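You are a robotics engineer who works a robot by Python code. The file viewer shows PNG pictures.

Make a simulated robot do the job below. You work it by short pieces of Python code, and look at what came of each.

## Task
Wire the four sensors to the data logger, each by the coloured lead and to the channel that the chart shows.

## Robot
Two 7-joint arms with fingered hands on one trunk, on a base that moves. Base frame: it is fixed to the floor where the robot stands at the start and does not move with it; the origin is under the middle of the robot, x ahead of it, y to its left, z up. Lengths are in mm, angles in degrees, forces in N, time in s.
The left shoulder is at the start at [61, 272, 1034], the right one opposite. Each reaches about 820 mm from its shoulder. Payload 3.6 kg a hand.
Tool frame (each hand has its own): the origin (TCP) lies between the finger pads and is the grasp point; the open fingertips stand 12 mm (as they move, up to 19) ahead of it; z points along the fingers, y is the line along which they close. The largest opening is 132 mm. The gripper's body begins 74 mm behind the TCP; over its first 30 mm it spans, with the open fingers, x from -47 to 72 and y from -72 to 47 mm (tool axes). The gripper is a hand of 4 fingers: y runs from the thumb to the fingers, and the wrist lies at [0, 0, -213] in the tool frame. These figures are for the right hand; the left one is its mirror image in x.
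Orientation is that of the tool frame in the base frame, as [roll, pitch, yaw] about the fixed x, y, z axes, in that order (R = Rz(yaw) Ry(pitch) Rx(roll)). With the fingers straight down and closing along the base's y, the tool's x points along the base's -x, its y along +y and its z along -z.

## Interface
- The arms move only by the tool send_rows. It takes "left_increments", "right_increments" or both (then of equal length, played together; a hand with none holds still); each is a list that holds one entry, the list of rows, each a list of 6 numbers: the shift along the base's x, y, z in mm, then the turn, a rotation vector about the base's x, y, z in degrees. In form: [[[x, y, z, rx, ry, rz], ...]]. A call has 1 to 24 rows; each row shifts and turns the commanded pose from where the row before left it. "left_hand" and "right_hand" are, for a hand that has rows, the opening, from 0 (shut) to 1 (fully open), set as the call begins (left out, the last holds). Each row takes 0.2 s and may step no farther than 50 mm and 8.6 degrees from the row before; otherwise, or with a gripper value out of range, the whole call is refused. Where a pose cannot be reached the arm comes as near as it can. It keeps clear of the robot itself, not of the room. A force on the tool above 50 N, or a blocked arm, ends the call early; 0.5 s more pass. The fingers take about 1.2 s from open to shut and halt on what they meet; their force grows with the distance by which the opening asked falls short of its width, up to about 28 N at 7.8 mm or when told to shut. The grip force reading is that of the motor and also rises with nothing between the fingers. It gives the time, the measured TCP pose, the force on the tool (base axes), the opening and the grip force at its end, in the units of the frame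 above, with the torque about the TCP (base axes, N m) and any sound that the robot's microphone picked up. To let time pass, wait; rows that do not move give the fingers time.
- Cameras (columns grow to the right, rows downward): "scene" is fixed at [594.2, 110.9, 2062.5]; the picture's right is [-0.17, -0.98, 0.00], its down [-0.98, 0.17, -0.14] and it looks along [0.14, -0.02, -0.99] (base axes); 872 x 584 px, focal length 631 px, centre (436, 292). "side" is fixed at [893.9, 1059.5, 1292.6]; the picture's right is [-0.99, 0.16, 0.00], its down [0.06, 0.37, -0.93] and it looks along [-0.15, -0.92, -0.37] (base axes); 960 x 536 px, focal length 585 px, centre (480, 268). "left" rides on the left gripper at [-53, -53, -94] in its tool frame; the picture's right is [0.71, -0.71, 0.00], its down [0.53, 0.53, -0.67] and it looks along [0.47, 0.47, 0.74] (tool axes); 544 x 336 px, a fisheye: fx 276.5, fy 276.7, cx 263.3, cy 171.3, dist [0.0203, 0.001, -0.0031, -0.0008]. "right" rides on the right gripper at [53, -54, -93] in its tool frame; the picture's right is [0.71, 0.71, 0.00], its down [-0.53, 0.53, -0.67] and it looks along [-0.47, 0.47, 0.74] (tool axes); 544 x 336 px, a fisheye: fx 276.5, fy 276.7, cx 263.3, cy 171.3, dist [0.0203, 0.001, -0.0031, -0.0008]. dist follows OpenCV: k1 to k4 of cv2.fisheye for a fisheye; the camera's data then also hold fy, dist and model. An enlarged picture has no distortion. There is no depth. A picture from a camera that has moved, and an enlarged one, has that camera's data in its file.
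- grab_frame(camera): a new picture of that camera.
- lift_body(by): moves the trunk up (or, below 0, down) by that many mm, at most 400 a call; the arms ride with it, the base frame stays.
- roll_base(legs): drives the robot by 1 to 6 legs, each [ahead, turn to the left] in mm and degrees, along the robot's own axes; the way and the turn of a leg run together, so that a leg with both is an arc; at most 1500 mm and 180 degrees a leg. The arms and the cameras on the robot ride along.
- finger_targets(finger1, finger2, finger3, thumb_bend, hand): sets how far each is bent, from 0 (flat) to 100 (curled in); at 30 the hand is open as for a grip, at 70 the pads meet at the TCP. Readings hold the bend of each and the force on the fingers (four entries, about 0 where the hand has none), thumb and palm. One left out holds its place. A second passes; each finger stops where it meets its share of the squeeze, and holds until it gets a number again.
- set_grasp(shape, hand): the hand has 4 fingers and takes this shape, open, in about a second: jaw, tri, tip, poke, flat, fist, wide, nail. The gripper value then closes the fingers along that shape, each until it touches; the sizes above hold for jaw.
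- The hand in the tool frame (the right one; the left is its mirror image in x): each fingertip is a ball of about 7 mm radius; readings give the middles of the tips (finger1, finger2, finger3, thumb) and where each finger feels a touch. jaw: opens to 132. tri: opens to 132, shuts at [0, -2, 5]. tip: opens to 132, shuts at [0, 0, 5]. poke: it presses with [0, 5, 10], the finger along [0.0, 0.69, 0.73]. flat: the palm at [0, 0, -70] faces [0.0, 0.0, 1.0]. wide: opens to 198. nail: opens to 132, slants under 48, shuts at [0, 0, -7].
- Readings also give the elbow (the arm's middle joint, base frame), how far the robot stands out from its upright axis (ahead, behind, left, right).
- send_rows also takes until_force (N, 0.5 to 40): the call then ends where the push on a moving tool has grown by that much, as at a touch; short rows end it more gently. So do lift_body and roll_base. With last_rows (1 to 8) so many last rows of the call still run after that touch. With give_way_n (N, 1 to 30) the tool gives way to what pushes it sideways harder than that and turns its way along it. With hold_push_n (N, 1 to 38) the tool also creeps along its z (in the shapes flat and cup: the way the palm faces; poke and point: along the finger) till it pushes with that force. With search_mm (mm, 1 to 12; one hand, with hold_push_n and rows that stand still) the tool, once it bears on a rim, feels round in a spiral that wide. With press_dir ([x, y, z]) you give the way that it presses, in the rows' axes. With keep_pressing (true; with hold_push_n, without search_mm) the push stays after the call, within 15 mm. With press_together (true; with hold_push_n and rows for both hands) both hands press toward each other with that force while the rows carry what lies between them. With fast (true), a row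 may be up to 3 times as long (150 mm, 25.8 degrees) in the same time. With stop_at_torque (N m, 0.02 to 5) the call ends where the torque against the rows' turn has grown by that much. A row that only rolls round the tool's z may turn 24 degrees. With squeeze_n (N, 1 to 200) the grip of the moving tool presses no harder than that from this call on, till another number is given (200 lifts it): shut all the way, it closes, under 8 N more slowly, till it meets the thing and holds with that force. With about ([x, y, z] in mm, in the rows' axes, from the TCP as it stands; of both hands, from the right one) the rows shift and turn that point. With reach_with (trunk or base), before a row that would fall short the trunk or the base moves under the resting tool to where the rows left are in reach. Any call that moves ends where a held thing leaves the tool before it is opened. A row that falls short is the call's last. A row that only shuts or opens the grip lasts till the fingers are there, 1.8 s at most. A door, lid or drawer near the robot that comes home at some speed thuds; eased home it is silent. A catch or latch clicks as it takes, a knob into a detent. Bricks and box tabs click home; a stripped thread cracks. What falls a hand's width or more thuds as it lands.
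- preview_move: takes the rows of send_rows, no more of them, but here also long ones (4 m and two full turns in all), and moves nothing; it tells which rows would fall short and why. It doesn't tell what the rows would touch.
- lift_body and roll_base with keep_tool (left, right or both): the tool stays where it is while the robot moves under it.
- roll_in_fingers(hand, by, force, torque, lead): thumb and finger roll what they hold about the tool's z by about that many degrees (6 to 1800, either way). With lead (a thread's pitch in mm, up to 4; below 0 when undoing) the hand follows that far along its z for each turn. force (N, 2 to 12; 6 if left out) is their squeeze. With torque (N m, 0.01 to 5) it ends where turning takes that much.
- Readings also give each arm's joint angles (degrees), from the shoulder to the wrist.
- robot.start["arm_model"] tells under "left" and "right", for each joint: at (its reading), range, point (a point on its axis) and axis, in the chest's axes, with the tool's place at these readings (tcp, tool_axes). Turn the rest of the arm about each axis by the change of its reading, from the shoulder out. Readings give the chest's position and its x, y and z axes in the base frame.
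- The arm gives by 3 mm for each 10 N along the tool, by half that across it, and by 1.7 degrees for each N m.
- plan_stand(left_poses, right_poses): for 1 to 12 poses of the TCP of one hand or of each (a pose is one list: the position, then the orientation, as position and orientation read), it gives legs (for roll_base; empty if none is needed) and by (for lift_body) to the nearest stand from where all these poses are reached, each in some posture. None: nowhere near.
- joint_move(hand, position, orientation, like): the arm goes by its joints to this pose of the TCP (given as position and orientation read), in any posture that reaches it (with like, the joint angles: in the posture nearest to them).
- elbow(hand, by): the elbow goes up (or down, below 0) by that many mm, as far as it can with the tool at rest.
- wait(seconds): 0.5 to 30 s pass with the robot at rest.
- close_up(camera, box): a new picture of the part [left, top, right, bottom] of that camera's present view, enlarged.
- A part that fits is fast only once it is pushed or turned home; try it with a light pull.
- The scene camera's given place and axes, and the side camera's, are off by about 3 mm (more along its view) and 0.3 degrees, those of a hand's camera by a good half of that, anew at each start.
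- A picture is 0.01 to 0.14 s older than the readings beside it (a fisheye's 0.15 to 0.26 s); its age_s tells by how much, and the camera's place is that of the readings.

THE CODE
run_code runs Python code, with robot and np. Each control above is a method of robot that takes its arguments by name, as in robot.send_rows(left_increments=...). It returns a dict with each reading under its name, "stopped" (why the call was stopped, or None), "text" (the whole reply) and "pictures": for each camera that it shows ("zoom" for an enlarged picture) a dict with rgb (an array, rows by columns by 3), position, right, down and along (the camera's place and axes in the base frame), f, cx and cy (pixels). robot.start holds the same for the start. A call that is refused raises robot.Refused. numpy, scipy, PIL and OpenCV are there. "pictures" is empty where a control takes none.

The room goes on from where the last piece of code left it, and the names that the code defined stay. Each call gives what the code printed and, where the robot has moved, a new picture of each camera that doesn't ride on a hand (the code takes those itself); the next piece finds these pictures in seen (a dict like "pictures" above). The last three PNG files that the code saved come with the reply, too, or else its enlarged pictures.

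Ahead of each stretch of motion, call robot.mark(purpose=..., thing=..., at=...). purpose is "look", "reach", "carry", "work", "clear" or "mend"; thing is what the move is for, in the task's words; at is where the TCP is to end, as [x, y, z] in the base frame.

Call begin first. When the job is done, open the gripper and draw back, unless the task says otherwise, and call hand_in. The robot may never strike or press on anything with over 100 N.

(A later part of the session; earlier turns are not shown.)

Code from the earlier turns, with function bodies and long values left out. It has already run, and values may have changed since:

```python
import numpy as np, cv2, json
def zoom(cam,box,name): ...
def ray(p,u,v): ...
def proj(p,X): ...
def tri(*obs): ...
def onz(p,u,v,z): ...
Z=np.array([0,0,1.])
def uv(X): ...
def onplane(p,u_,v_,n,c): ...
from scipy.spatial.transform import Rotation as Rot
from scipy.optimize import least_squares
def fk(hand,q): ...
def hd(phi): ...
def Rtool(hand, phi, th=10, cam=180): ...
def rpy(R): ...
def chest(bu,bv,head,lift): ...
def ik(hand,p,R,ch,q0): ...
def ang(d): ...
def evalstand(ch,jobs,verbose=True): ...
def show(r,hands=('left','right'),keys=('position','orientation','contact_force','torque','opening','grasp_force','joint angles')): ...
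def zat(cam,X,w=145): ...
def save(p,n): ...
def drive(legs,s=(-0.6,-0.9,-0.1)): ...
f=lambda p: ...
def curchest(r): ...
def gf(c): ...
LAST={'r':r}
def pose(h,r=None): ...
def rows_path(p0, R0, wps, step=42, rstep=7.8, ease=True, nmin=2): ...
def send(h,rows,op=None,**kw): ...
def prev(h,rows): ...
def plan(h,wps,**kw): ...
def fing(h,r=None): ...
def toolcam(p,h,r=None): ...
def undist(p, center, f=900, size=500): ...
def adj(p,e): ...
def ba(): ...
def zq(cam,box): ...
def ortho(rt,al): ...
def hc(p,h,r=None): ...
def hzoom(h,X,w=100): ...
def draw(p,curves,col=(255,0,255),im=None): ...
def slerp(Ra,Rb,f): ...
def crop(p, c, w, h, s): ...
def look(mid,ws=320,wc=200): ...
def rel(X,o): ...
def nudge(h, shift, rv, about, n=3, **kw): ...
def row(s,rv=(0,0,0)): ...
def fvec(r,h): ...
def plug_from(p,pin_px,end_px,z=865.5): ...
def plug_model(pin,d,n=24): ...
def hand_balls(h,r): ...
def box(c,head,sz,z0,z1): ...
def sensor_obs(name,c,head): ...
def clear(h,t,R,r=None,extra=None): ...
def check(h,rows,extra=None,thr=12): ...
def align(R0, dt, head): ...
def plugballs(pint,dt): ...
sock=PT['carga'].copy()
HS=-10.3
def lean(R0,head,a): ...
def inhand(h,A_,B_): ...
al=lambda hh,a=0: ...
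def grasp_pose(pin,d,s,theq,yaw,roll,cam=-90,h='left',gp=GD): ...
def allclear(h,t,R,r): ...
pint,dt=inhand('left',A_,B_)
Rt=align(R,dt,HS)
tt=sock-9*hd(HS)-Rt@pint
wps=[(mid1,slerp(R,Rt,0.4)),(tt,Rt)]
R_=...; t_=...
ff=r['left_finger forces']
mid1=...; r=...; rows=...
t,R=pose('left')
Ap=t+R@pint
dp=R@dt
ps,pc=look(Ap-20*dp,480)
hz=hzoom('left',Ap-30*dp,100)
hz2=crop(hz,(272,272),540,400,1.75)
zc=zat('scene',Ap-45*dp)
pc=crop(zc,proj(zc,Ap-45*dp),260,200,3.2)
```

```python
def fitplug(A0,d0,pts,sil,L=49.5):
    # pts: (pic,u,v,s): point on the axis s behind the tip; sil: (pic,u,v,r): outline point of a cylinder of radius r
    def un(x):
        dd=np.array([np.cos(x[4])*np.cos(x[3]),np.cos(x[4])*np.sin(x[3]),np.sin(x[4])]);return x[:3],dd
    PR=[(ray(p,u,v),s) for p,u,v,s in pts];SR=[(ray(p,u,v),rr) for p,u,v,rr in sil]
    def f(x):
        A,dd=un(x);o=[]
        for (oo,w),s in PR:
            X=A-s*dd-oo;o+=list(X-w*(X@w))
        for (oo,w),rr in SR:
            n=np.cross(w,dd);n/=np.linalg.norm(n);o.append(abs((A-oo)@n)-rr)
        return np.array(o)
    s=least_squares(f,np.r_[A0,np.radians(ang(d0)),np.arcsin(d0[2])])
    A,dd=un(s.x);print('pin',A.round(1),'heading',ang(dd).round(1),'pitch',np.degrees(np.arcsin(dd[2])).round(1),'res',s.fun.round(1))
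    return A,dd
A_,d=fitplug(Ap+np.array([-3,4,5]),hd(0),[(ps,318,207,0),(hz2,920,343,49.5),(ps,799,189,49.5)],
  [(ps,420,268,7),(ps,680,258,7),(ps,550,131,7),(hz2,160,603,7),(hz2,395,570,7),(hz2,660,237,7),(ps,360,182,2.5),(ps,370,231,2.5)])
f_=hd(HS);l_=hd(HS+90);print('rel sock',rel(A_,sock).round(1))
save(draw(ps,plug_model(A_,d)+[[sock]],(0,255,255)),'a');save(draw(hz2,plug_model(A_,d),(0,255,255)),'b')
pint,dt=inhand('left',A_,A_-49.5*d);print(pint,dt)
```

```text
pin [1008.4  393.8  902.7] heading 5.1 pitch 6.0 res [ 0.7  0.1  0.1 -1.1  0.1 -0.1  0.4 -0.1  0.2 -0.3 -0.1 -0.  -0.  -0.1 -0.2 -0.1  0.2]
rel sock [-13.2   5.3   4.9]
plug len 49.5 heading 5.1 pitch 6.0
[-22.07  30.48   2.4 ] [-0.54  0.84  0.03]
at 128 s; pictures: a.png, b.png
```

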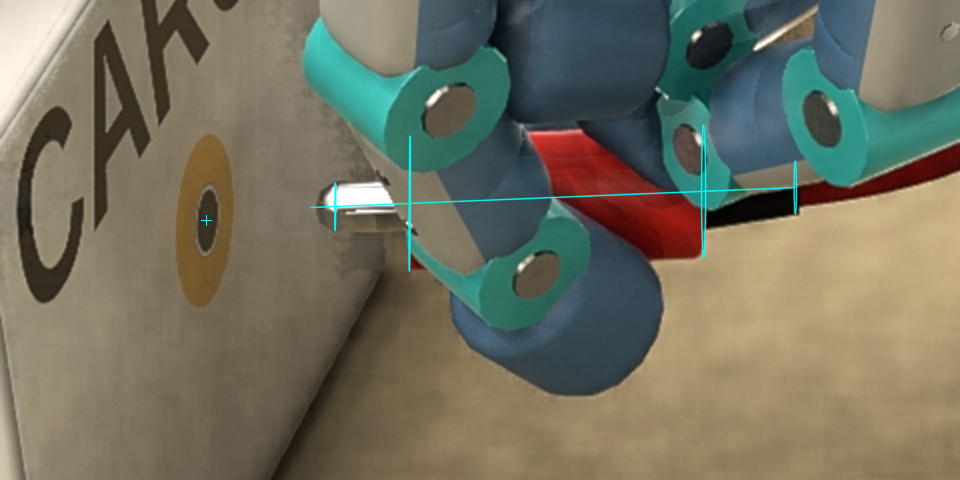

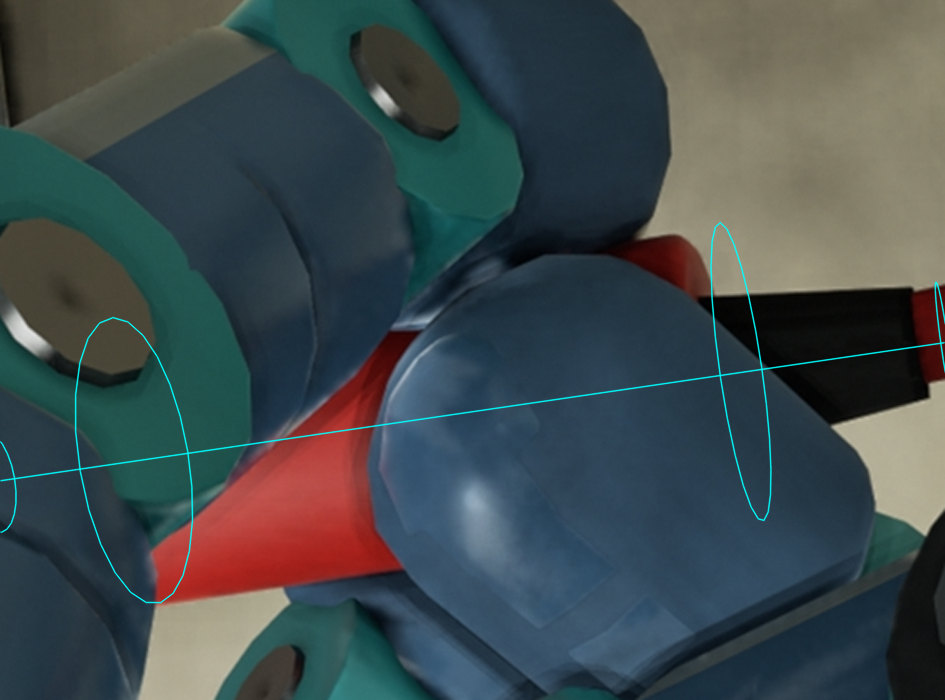

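```python
t,R=pose('left')
def tool_on(p,u,v,axis,val):
    X=onplane(p,u,v,R[:,axis],t@R[:,axis]+val);return (R.T@(X-t)).round(1)
for w in (7,8,9):
    print(w,'mid',tool_on(ps,450,110,0,w),'dist',tool_on(ps,538,275,0,w),'edge',tool_on(ps,386,120,0,w),tool_on(ps,400,75,0,w),tool_on(ps,420,168,0,w))
print('far edge',tool_on(ps,304,62,0,-8),tool_on(ps,320,18,0,-8))
hz=hzoom('left',Ap-15*dp,200);save(hz,'b')
for w in (7,8,9):
    print(w,'f1 mid',tool_on(hz2,72,300,1,-w),'dist',tool_on(hz2,405,80,1,-w))
```

```text
7 mid [  7.   33.8 -29.4] dist [ 7.  22.3 -3.7] edge [  7.   41.1 -31.2] [  7.   39.8 -36.2] [  7.   36.9 -23.6]
8 mid [  8.   34.5 -30.3] dist [ 8.  23.  -4.7] edge [  8.   41.8 -32.2] [  7.9  40.4 -37. ] [  8.   37.6 -24.5]
9 mid [  9.   35.1 -31.2] dist [ 9.  23.7 -5.6] edge [  9.   42.5 -33. ] [  9.   41.1 -37.9] [  9.   38.3 -25.4]
far edge [ -8.   41.  -29.1] [ -8.   39.3 -33.8]
7 f1 mid [-34.1  -7.  -29.6] dist [-23.7  -7.   -4.8]
8 f1 mid [-34.5  -8.  -31. ] dist [-24.3  -8.   -6.7]
9 f1 mid [-35.   -9.  -32.3] dist [-24.9  -9.   -8.6]
at 128 s; pictures: b.png
```

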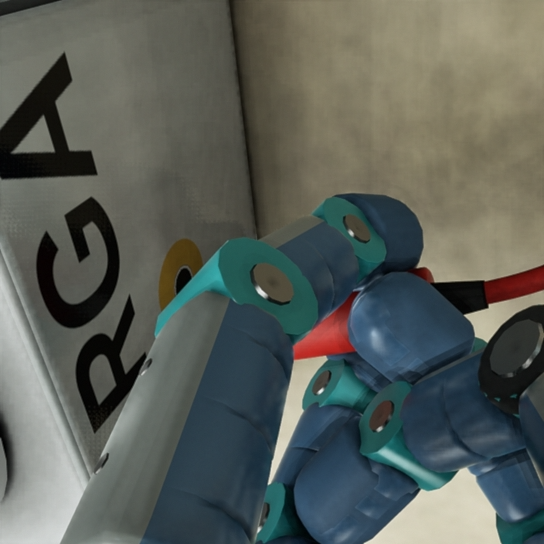

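```python
def knuck(h,r):
    # points on the knuckle rolls of all four fingers (tool frame)
    sx=1 if h=='right' else -1;out=[]
    dirs=[np.array([sx,0,0.]),np.array([0,1,0.]),np.array([-sx,0,0.]),np.array([0,-1,0.])]
    for dd,b in zip(dirs,r[h+'_bend']):
        if b>75: continue
        k=np.clip((65.5-b)/6,0,2);w=np.cross(Z,dd)
        for (a,z,rr) in [(34+7.5*k,-29.5,7.4),(23+8.5*k,-4,5.8),(35,-60,9)]:
            for th in np.arange(0,360,20):
                for s in(-7.5,7.5): out.append(dd*(a+rr*np.cos(np.radians(th)))+Z*(z+rr*np.sin(np.radians(th)))+w*s)
    return np.array(out)
K=knuck('left',r)
def depth(R_,pint_,head,top=936):
    W=(K-pint_)@R_.T;m=W[:,2]+897.8<top+1
    i=(W[m]@hd(head)).argmax();return round(-(W[m]@hd(head))[i],1),K[m][i].round(0)
print('now',depth(R,pint,HS))
Rt=align(R,dt,HS);print('aligned',depth(Rt,pint,HS),Rt[:,2].round(2))
pv=pint-28*dt
for yaw in (0,6,12):
  for th in (0,6,12,16):
    R2=lean(Rot.from_euler('z',yaw,degrees=True).as_matrix()@Rt,HS,-th);p2=pv+28*R2.T@hd(HS)
    print(yaw,th,depth(R2,p2,HS),allclear('left',sock-4*hd(HS)-R2@p2,R2,r))
```

```text
now (np.float64(5.8), array([-42.,   8., -27.]))
aligned (np.float64(-0.2), array([ -8.,  41., -30.])) [ 0.01 -0.12 -0.99]
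0 0 (np.float64(-0.2), array([ -8.,  41., -30.])) {'carga': -0.6}
0 6 (np.float64(3.1), array([ -8.,  41., -30.])) {'carga': 2.3}
0 12 (np.float64(6.4), array([ -8.,  41., -27.])) {'carga': 5.4}
0 16 (np.float64(8.7), array([ -8.,  41., -27.])) {'rec': 11.5, 'rec post': 10.2, 'rec probe': 11.0, 'carga': 7.6}
6 0 (np.float64(2.3), array([ -8.,  41., -30.])) {'carga': 2.5}
6 6 (np.float64(5.5), array([ -8.,  41., -27.])) {'carga': 5.3}
6 12 (np.float64(8.7), array([ -8.,  41., -27.])) {'carga': 8.4}
6 16 (np.float64(11.0), array([ -8.,  41., -27.])) {'rec': 12.0, 'rec post': 9.5, 'rec probe': 8.9, 'carga': 10.5}
12 0 (np.float64(4.7), array([-42.,   8., -30.])) {'carga': 5.8}
12 6 (np.float64(8.1), array([ -8.,  41., -27.])) {'carga': 8.6}
12 12 (np.float64(11.3), array([ -8.,  41., -27.])) {'carga': 11.6}
12 16 (np.float64(13.5), array([ -8.,  41., -27.])) {'rec': 12.7, 'rec post': 6.2, 'rec probe': 8.3, 'rec bar': 14.3, 'carga': 13.7}
at 128 s; pictures: none, as the robot has not moved
```

```python
t,R=pose('left');Ap=t+R@pint;dp=R@dt
R2=Rot.from_euler('z',-6,degrees=True).as_matrix()@R
print(depth(R2,pint,HS))
ball=Ap-2.5*dp
tgt=sock-5.5*hd(HS)
robot.mark(purpose='work',thing='red lead, left plug into CARGA',at=(tgt-R2@(pint-2.5*dt)).round(0).tolist())
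r=nudge('left',tgt-ball,(0,0,-6),ball,n=4,until_force=4);show(r,['left']);fing('left')
t,R=pose('left');Ap=t+R@pint;dp=R@dt;print(rel(Ap,sock).round(1))
ps,pc=look(Ap-20*dp,480)
hz=hzoom('left',Ap-30*dp,100);hz2=crop(hz,(272,272),540,400,1.75)
save(draw(ps,plug_model(Ap,dp)+[[sock]],(0,255,255)),'a');save(draw(hz2,plug_model(Ap,dp)+[[sock]],(0,255,255)),'b')
```

```text
(np.float64(6.4), array([ -8.,  41., -27.]))
t 129.1 stopped None
  left position [980.1, 391.2, 897.0]; orientation [176.9, 10.2, 121.5]; contact_force [-0.9, -0.9, -0.5]; torque [-0.01, -0.01, -0.02]; opening 33.6; grasp_force 7.7; joint angles [81.4, 54.2, -113.0, 92.7, -96.8, 39.5, -67.7]
  tips [[-13.7, 0.7, 7.0], [0.4, 12.4, 7.7], [-11.3, -0.3, -11.8], [-0.3, 22.8, -33.4]] bend [65.0, 66.0, 83.0, 100.0] ff [4.8, 5.5, 5.1, 0.0, 0.0, 0.1] [('left_touch', [[-10.8, 2.4, 3.8], [-3.8, 11.6, 3.9], [-7.5, 2.8, -7.0], None])]
[-3.2  1.7  2.4]
at 129 s; pictures: scene, side, a.png, b.png
```

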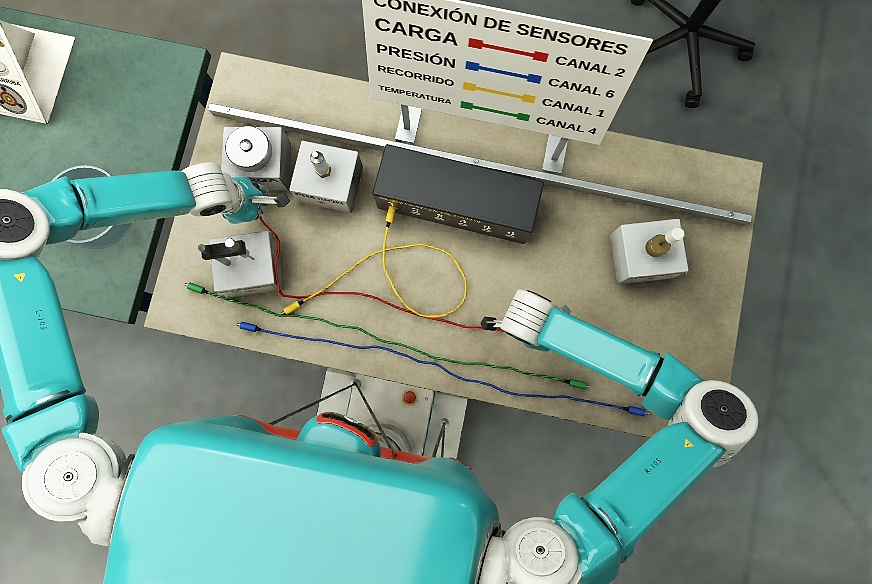

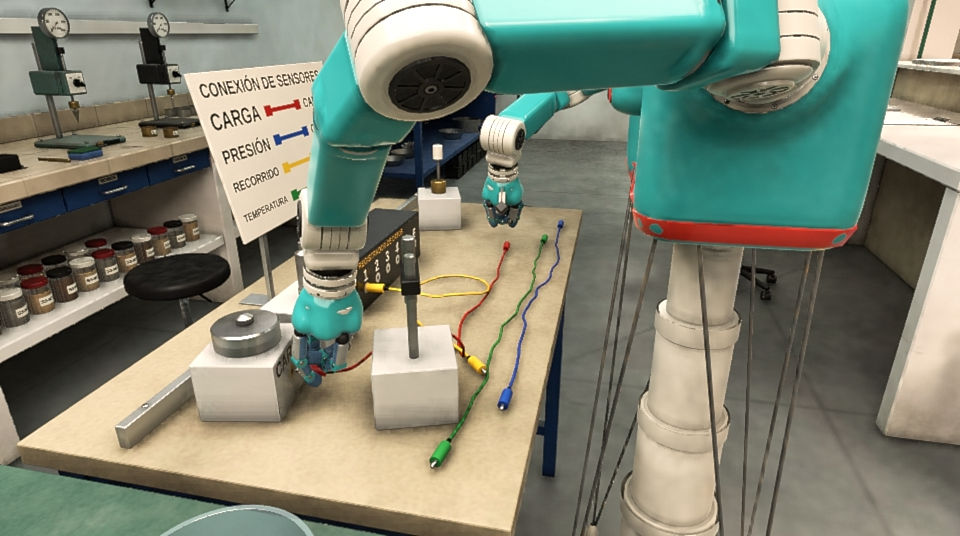

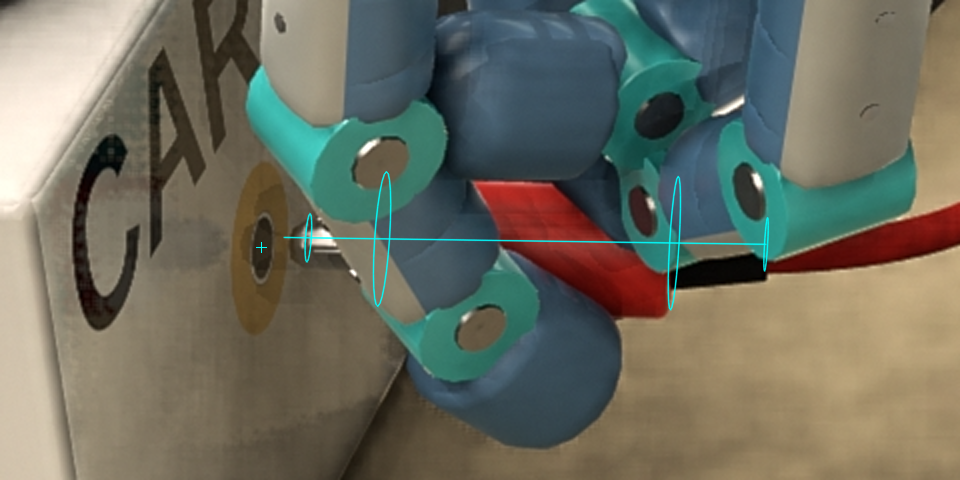

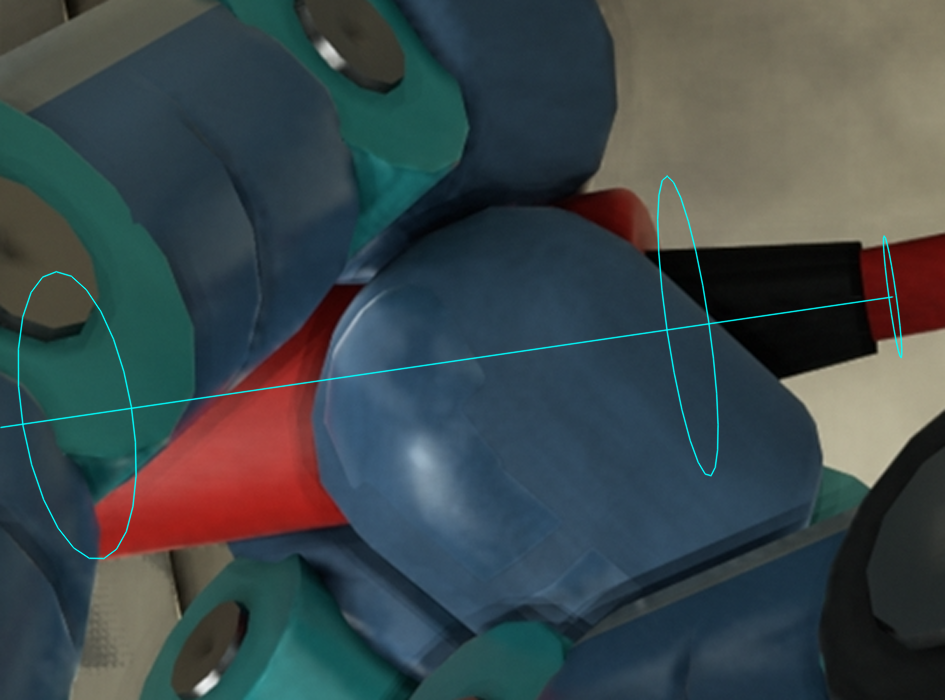

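```python
def ringpts(c,head,rr,n=36):
    l=hd(head+90);return [c+rr*(np.cos(a)*l+np.sin(a)*Z) for a in np.linspace(0,2*np.pi,n+1)]
hs=hzoom('left',sock,90);hs2=crop(hs,(272,272),540,400,1.75)
save(draw(hs2,[ringpts(sock,HS,10),ringpts(sock,HS,4)]+plug_model(Ap,dp),(0,255,255)),'b')
zs=zat('side',sock,160);ps2=crop(zs,proj(zs,sock-8*hd(HS)),240,160,4)
save(draw(ps2,[ringpts(sock,HS,10),ringpts(sock,HS,4)],(0,255,255)),'a')
```

```text
at 129 s; pictures: b.png, a.png
```

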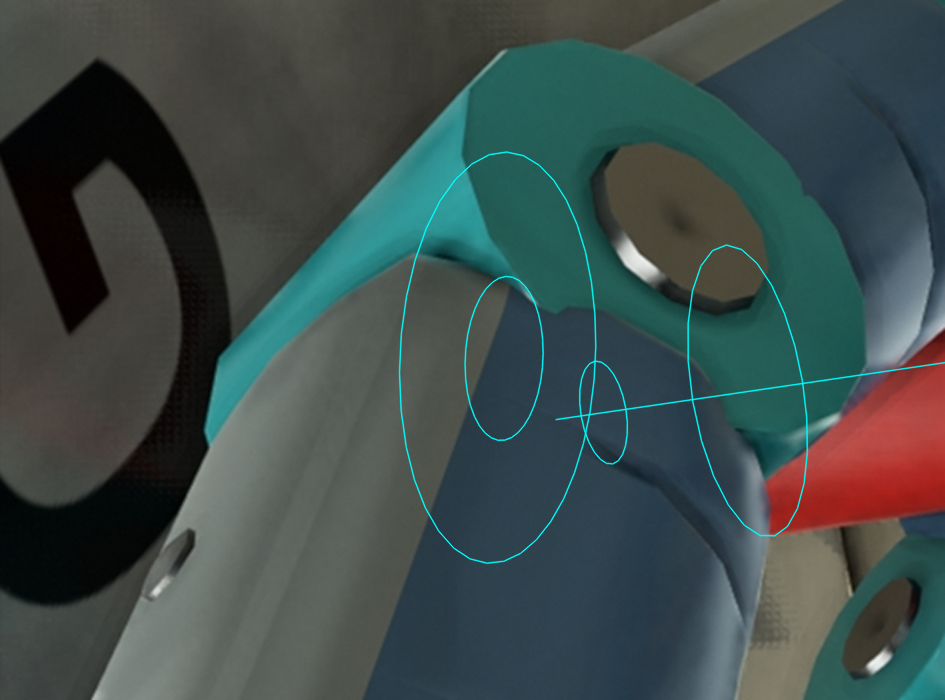

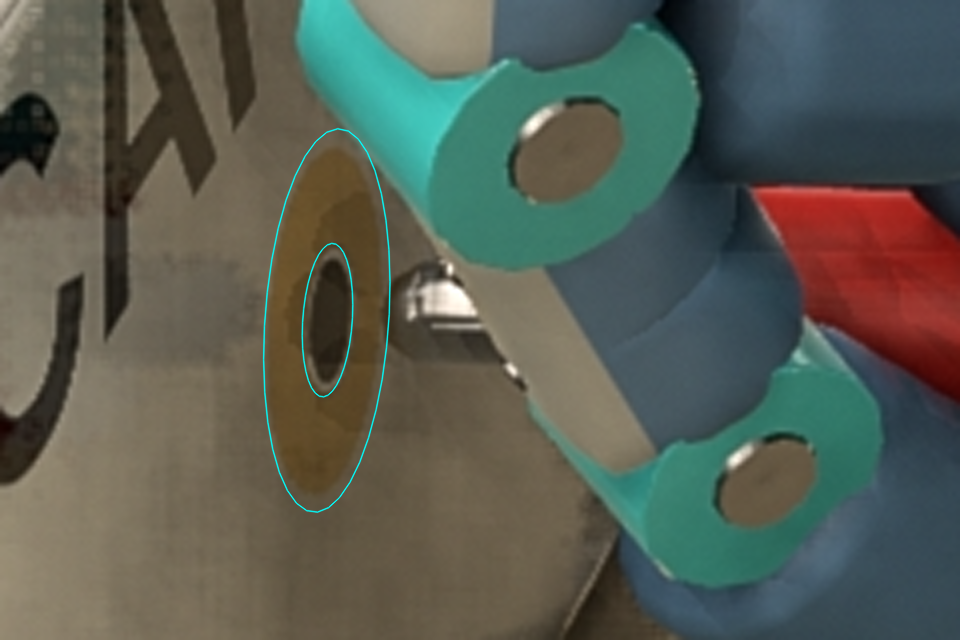

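```python
def face(c,head,w=54,z0=858.8,z1=936):
    l=hd(head+90);c=np.array([c[0],c[1],0.]);P=[c+w*l+Z*z0,c+w*l+Z*z1,c-w*l+Z*z1,c-w*l+Z*z0,c+w*l+Z*z0]
    return [np.linspace(P[i],P[i+1],20) for i in range(4)]
hw=hzoom('left',sock-20*l_+Z*8,220);hw2=crop(hw,(272,272),540,540,1.7)
save(draw(hw2,face(sock,HS)+[ringpts(sock,HS,10)],(0,255,255)),'b')
ps3=crop(zs,proj(zs,sock),640,500,1.5);save(draw(ps3,face(sock,HS),(0,255,255)),'a')
print(proj(ps2,sock-5.7*f_))
```

```text
[434.9 321. ]
at 129 s; pictures: b.png, a.png
```

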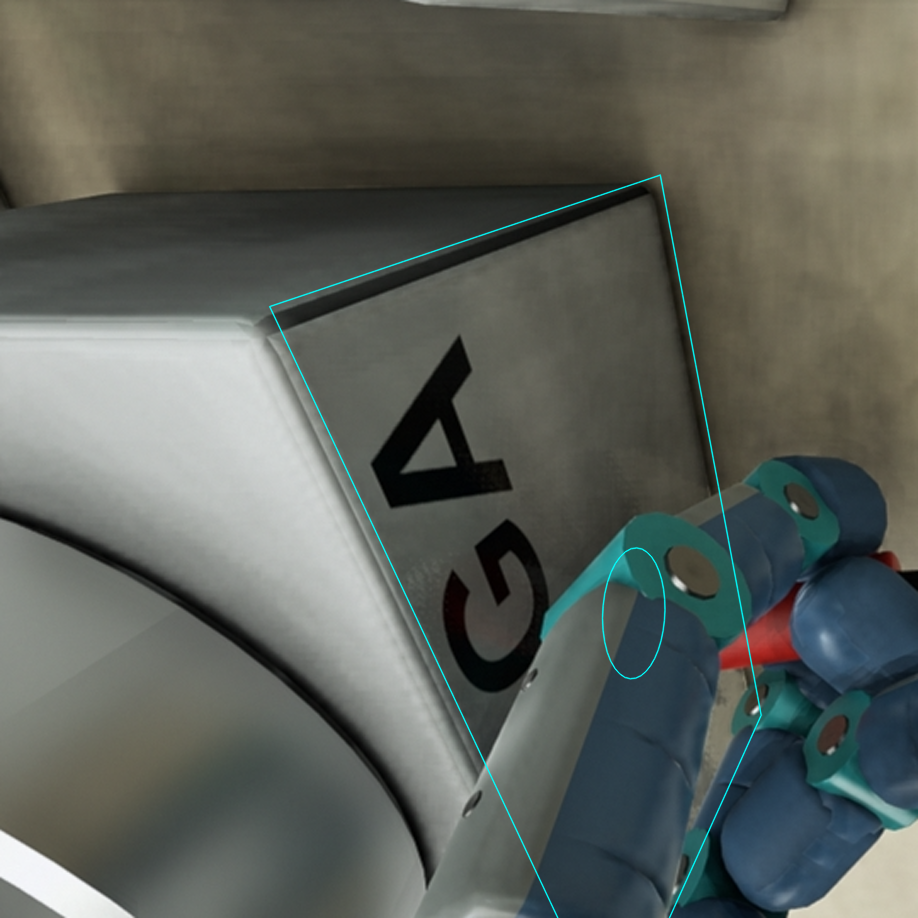

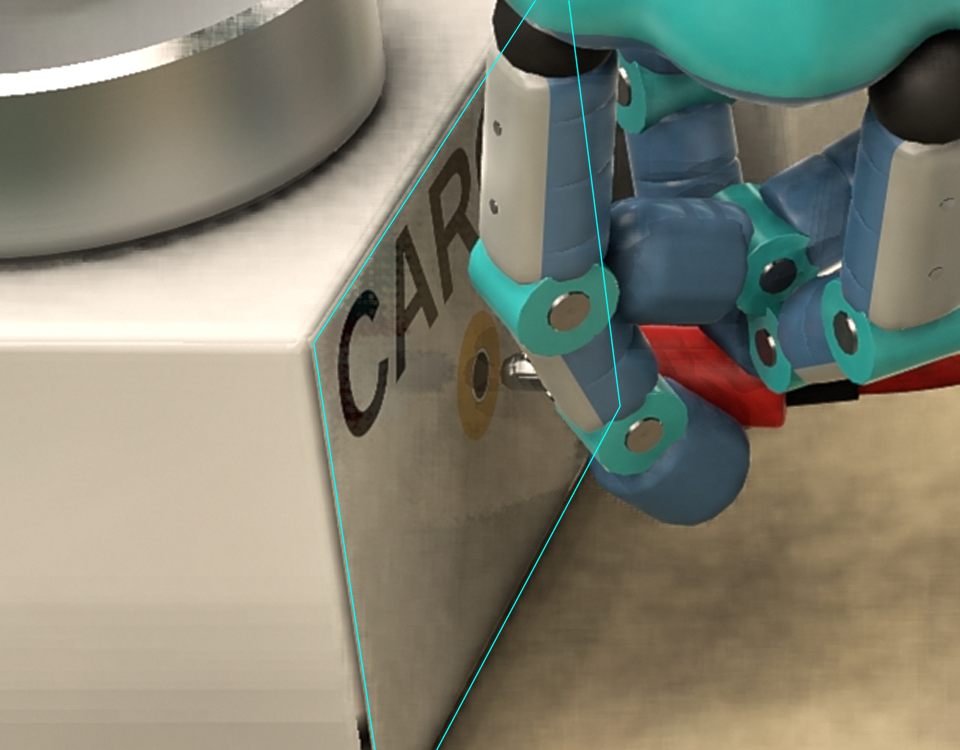

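```python
rows=[row(1.5*f_-0.6*l_-1.0*Z),row(1.7*f_),row(1.7*f_),row(1.7*f_),row((0,0,0)),row((0,0,0))]
r=send('left',rows,until_force=4);show(r,['left']);fing('left');print(fvec(r,'left').round(1))
t,R=pose('left');Ap=t+R@pint;dp=R@dt;print(rel(Ap,sock).round(1))
zs=zat('side',sock,160);ps2=crop(zs,proj(zs,sock-22*hd(HS)),400,240,2.4)
save(draw(ps2,[ringpts(sock,HS,10)]+plug_model(Ap,dp),(0,255,255)),'a')
hz=hzoom('left',Ap-30*dp,100);hz2=crop(hz,(272,272),540,400,1.75);save(draw(hz2,plug_model(Ap,dp)+[[sock]],(0,255,255)),'b')
```

```text
t 130.8 stopped None
  left position [986.9, 389.1, 895.6]; orientation [176.9, 10.1, 121.5]; contact_force [-1.7, 0.0, -0.8]; torque [0.0, 0.04, 0.0]; opening 33.2; grasp_force 8.0; joint angles [81.0, 53.5, -112.5, 90.8, -95.2, 39.6, -69.7]
  tips [[-12.1, 0.5, 8.2], [0.4, 12.4, 7.7], [-9.8, -0.4, -13.4], [-0.3, 22.8, -33.4]] bend [65.0, 66.0, 84.0, 100.0] ff [5.2, 6.5, 4.3, 0.0, 0.0, 0.1] [('left_touch', [[-11.3, 1.6, 3.8], [-2.2, 12.3, 3.1], [-4.8, 1.3, -7.5], None])]
[-2.3 -0.6 -0.8]
[3.9 0.9 0.9]
at 131 s; pictures: scene, side, a.png, b.png
```

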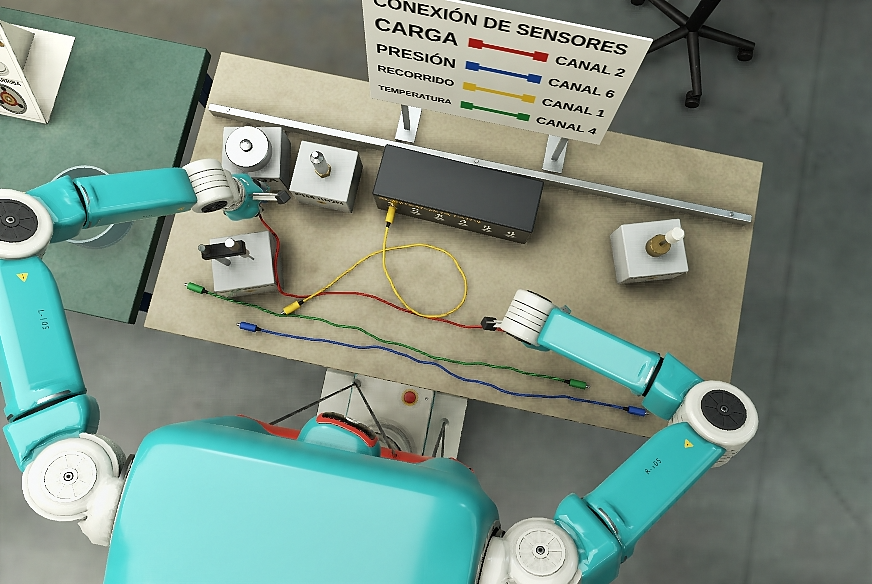

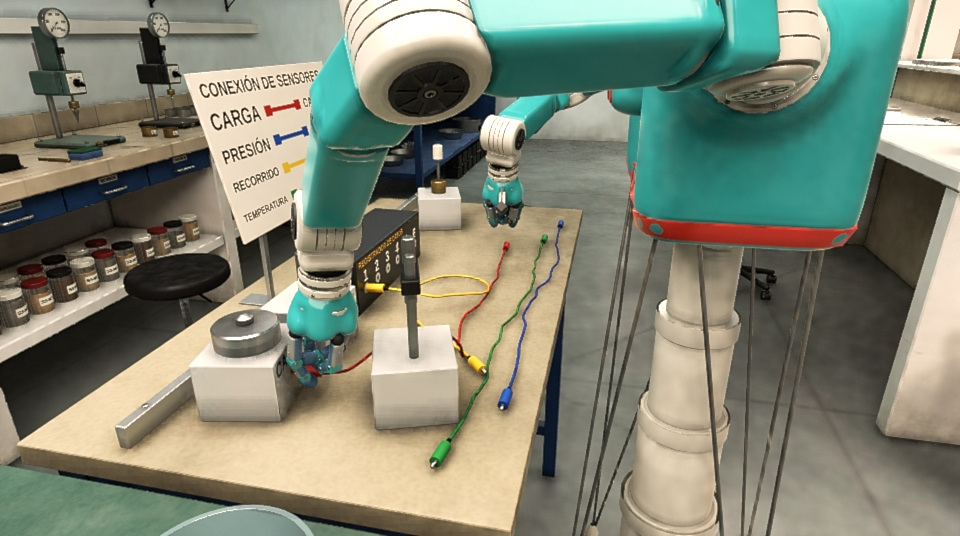

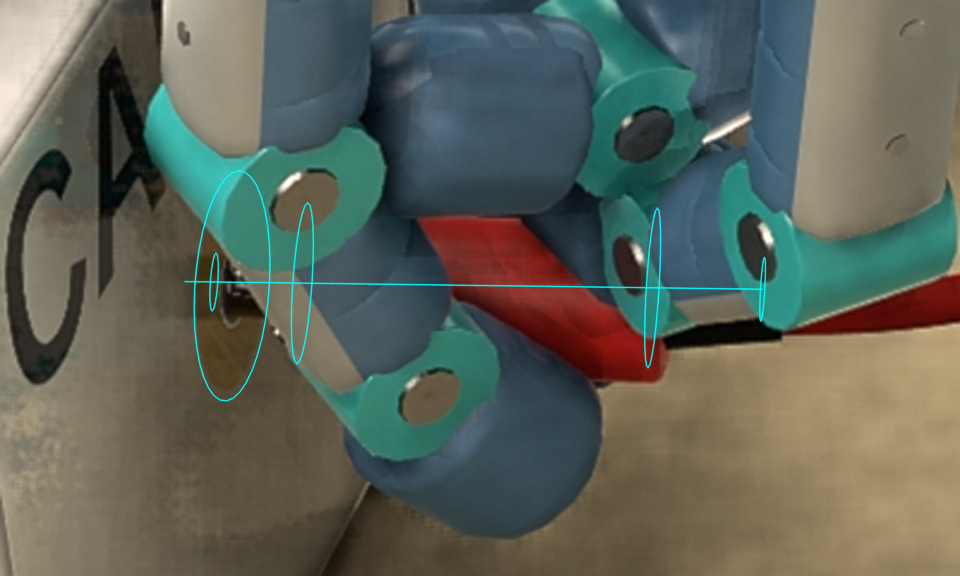

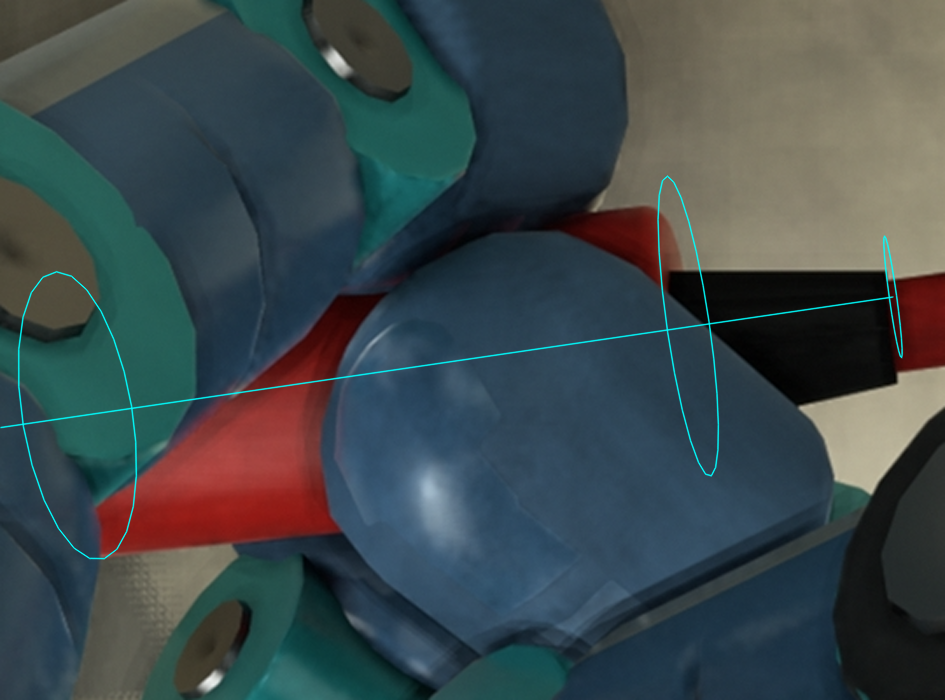

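```python
sh=3.0*f_+3.2*l_+2.6*Z
rows=[row(sh/3)]*3+[row((0,0,0))]*2
r=send('left',rows,until_force=6);show(r,['left']);fing('left');print(fvec(r,'left').round(1))
t,R=pose('left');Ap=t+R@pint;dp=R@dt;print(rel(Ap,sock).round(1))
zs=zat('side',sock,160);ps2=crop(zs,proj(zs,sock-22*hd(HS)),400,240,2.4)
ideal=lambda c,head,dep: plug_model(c+dep*hd(head),hd(head))
save(draw(ps2,[ringpts(sock,HS,10)]+ideal(sock,HS,5),(0,255,255)),'a')
hz=hzoom('left',Ap-30*dp,100);hz2=crop(hz,(272,272),540,400,1.75);save(draw(hz2,ideal(sock,HS,5),(0,255,255)),'b')
```

```text
t 131.9 stopped None
  left position [987.6, 391.2, 896.6]; orientation [177.2, 9.8, 121.3]; contact_force [-4.1, -1.0, -2.2]; torque [0.01, 0.08, -0.03]; opening 33.3; grasp_force 9.5; joint angles [81.0, 53.8, -112.3, 90.5, -94.3, 39.8, -71.0]
  tips [[-12.1, 0.5, 8.2], [0.4, 12.4, 7.7], [-11.0, 0.2, -12.5], [-0.3, 22.8, -33.4]] bend [65.0, 66.0, 84.0, 100.0] ff [7.5, 6.1, 5.4, 0.1, 0.0, 0.0] [('left_touch', [[-11.2, 1.8, 3.9], [-3.5, 10.9, 3.9], [-3.3, 0.4, -8.1], None])]
[-4.5 -2.7 -2.3]
[4.2 2.9 1.7]
at 132 s; pictures: scene, side, a.png, b.png
```

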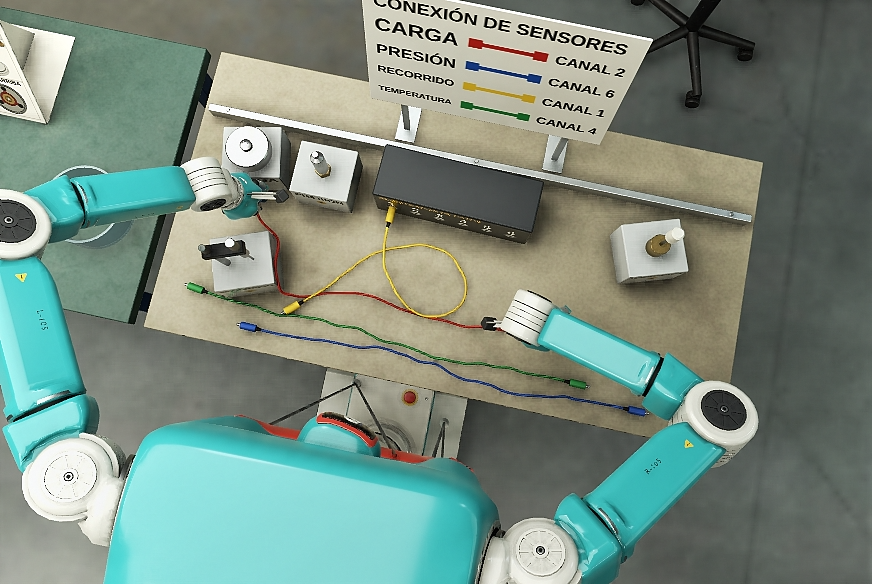

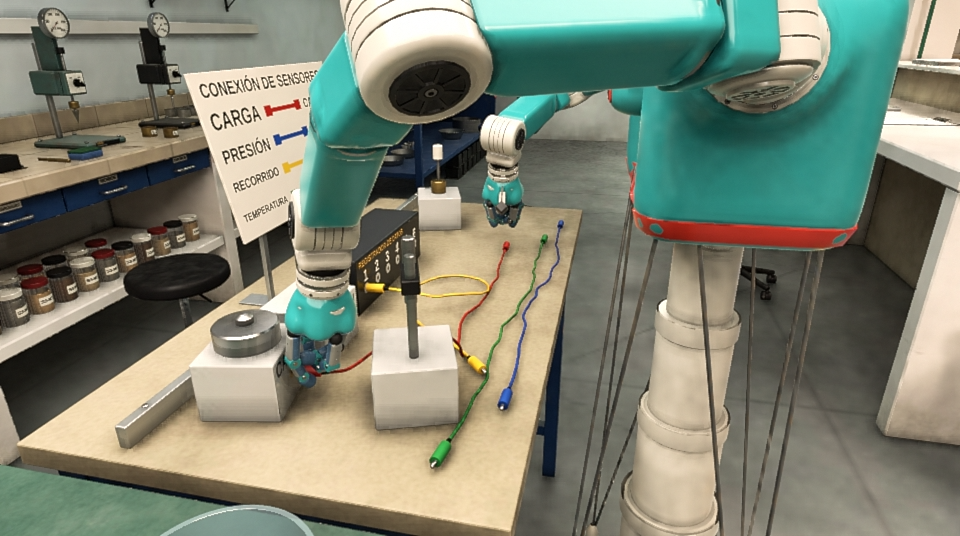

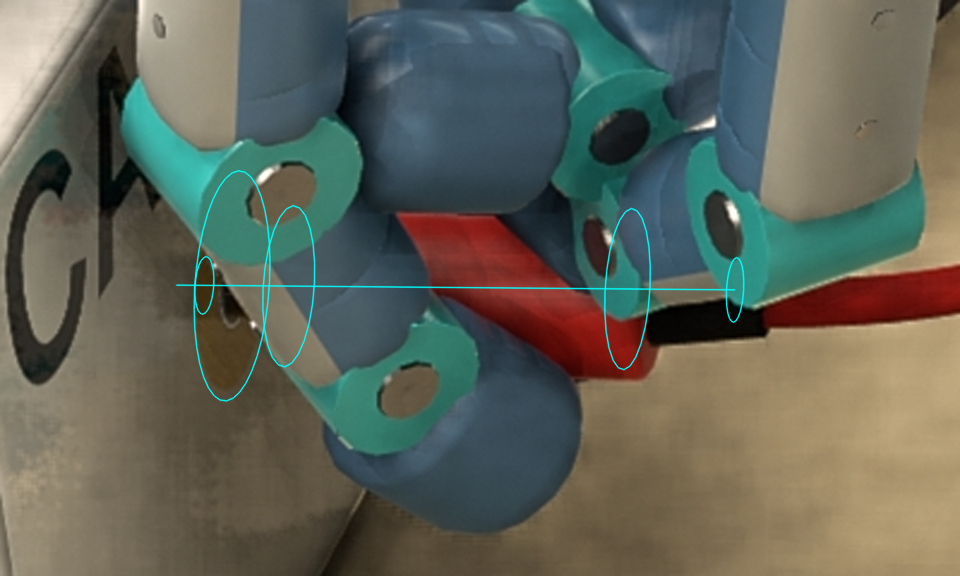

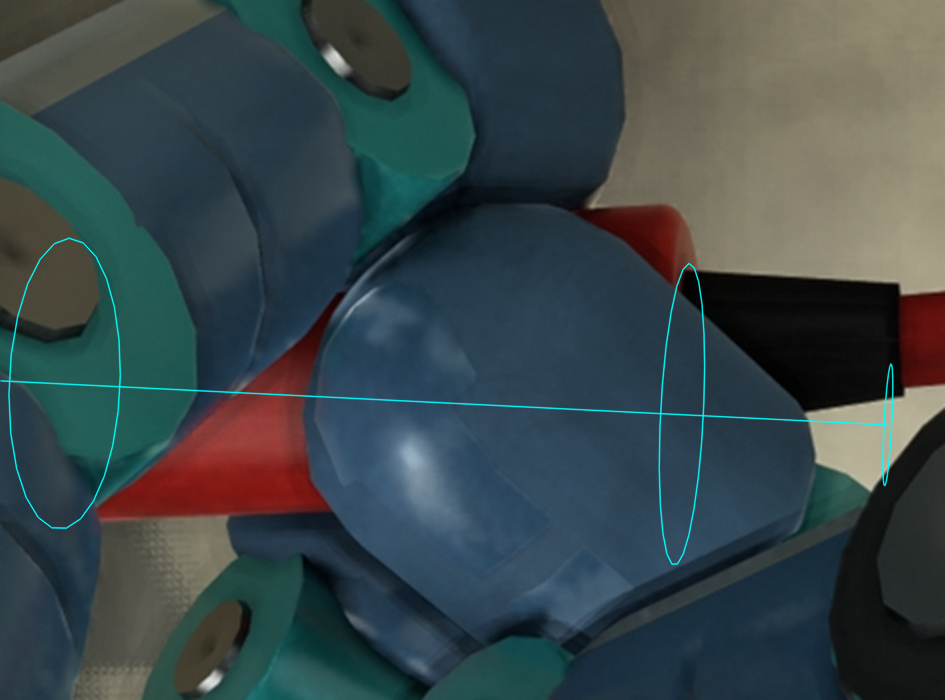

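```python
Bq,e=tri((ps2,768,308),(hz2,902,340));print(Bq,e,rel(Bq,sock).round(1))
t,R=pose('left')
pvw=t+R@np.array([-7.3,6.4,2.0]);print(rel(pvw,sock).round(1))
W=t+K@R.T;m=W[:,2]<937;print('knuckle gap',-((W[m]-sock)@f_).max())
print(allclear('left',t,R,r))
```

```text
[975.1 391.8 894.4] [0.8, 0.8] [-45.6  -2.6  -3.4]
[-23.4  -2.3  -1.6]
knuckle gap 1.9446455497106263
{'carga': -1.8, 'disc': 14.8}
at 132 s; pictures: none, as the robot has not moved
```

```python
rv=-6*l_
R2=Rot.from_rotvec(np.radians(rv)).as_matrix()@R;print(R[:,2].round(2),R2[:,2].round(2))
r=nudge('left',1.5*f_+1.8*l_+2.6*Z,rv,pvw,n=4,until_force=6);show(r,['left']);fing('left');print(fvec(r,'left').round(1))
t,R=pose('left');Ap=t+R@pint;dp=R@dt
zs=zat('side',sock,160);ps2=crop(zs,proj(zs,sock-22*hd(HS)),400,240,2.4)
save(draw(ps2,[ringpts(sock,HS,10)]+ideal(sock,HS,5),(0,255,255)),'a')
hz=hzoom('left',Ap-30*dp,100);hz2=crop(hz,(272,272),540,400,1.75);save(draw(hz2,ideal(sock,HS,5),(0,255,255)),'b')
W=t+K@R.T;m=W[:,2]<937;print('knuckle gap',-((W[m]-sock)@f_).max())
```

```text
[ 0.13 -0.12 -0.98] [ 0.23 -0.14 -0.96]
t 133.2 stopped None
  left position [987.6, 391.7, 897.2]; orientation [173.0, 13.8, 120.6]; contact_force [-5.7, -2.8, -5.3]; torque [0.04, 0.14, -0.07]; opening 33.6; grasp_force 12.1; joint angles [81.2, 55.2, -113.7, 95.2, -107.8, 37.2, -59.0]
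  tips [[-12.7, 0.6, 7.7], [0.4, 12.4, 7.7], [-11.9, -0.1, -12.9], [-0.3, 22.8, -33.4]] bend [65.0, 66.0, 84.0, 100.0] ff [10.7, 6.5, 7.3, 0.0, 0.0, 0.1] [('left_touch', [[-12.2, 1.8, 4.3], [-2.2, 11.2, 3.8], [-2.5, -1.1, -9.0], None])]
[-5.1 -3.8 -5.3]
knuckle gap 5.225317744684168
at 133 s; pictures: scene, side, a.png, b.png
```

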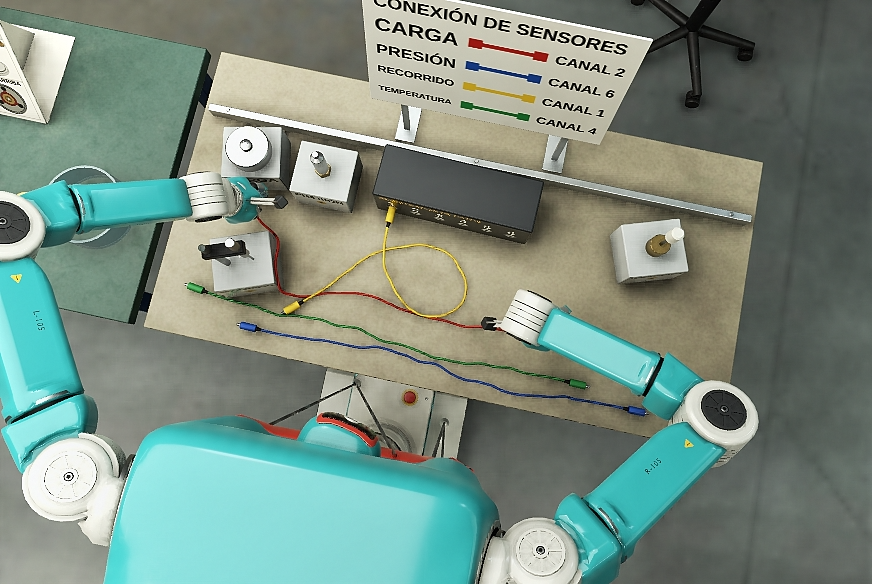

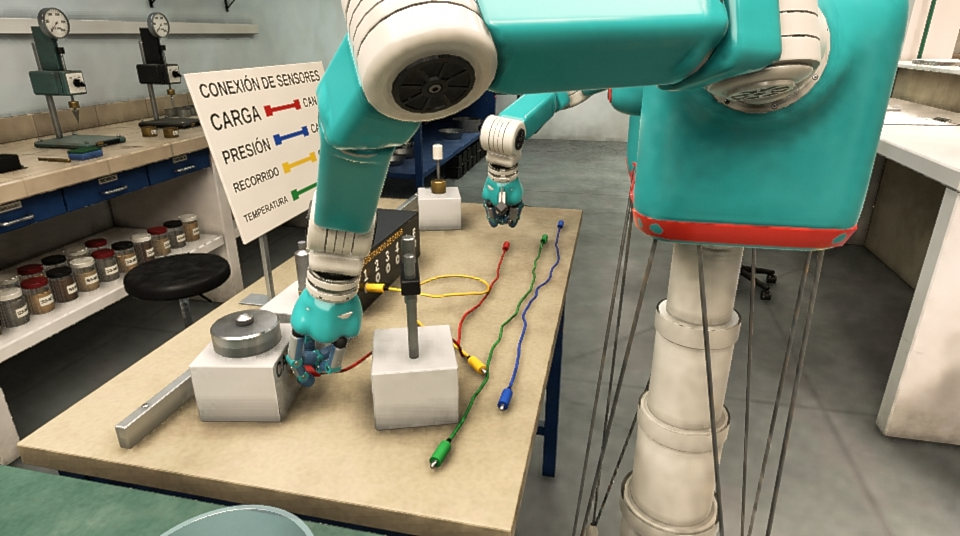

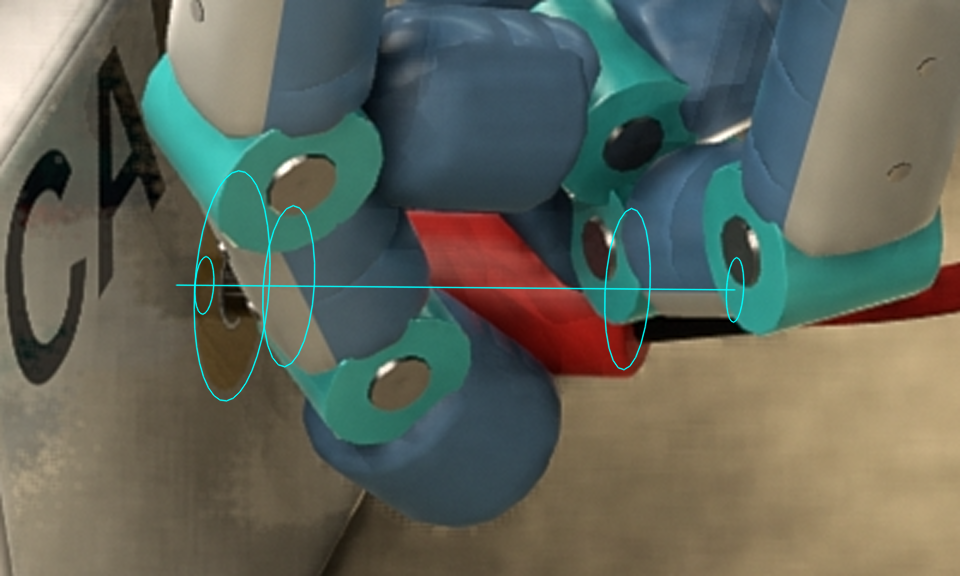

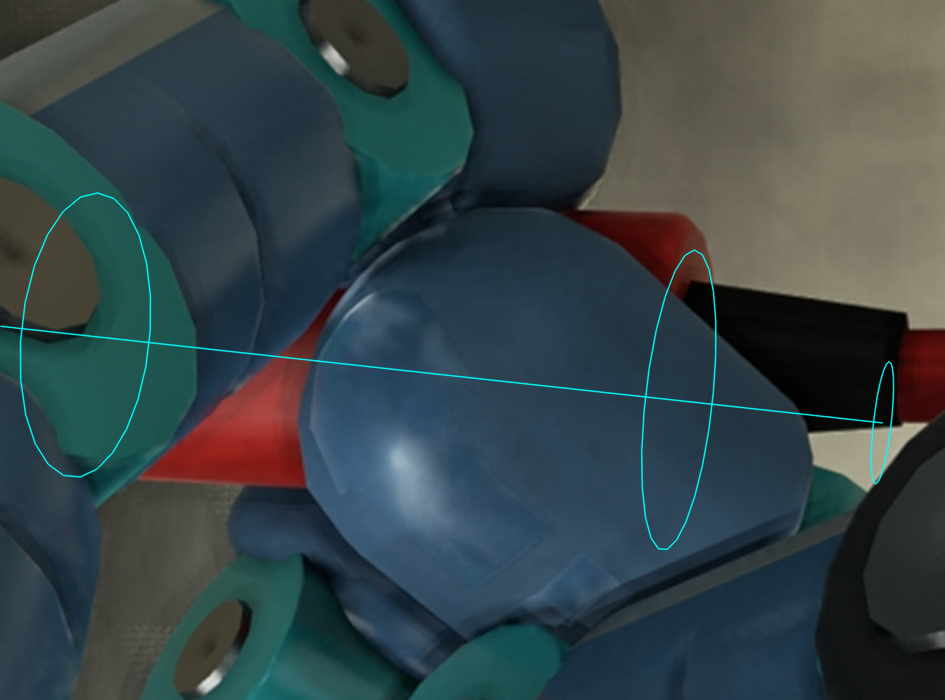

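```python
rows=[row(1.5*f_)]*4+[row((0,0,0))]*2
r=send('left',rows,until_force=8);show(r,['left']);fing('left');print(fvec(r,'left').round(1))
t,R=pose('left');Ap=t+R@pint;dp=R@dt
zs=zat('side',sock,160);ps2=crop(zs,proj(zs,sock-22*hd(HS)),400,240,2.4)
save(draw(ps2,[ringpts(sock,HS,10)]+ideal(sock,HS,6.5),(0,255,255)),'a')
hz=hzoom('left',Ap-30*dp,100);hz2=crop(hz,(272,272),540,400,1.75);save(draw(hz2,ideal(sock,HS,6.5),(0,255,255)),'b')
W=t+K@R.T;m=W[:,2]<937;print('knuckle gap',-((W[m]-sock)@f_).max())
```

```text
t 134.8 stopped None
  left position [991.5, 392.4, 897.9]; orientation [173.1, 13.6, 120.8]; contact_force [-9.1, 0.2, -4.4]; torque [0.03, 0.16, -0.04]; opening 33.6; grasp_force 14.2; joint angles [82.4, 54.6, -115.3, 94.2, -105.6, 36.2, -60.2]
  tips [[-12.0, -0.4, 8.2], [0.4, 12.4, 7.7], [-10.2, 0.4, -12.6], [-0.3, 22.8, -33.4]] bend [65.0, 66.0, 83.0, 100.0] ff [11.0, 10.2, 8.7, 0.0, 0.0, 0.0] [('left_touch', [[-11.0, 2.3, 4.9], [-3.8, 10.3, 4.5], [-1.7, -0.2, -7.7], None])]
[-10.2  -2.   -4.3]
knuckle gap 1.4729650181534502
at 135 s; pictures: scene, side, a.png, b.png
```

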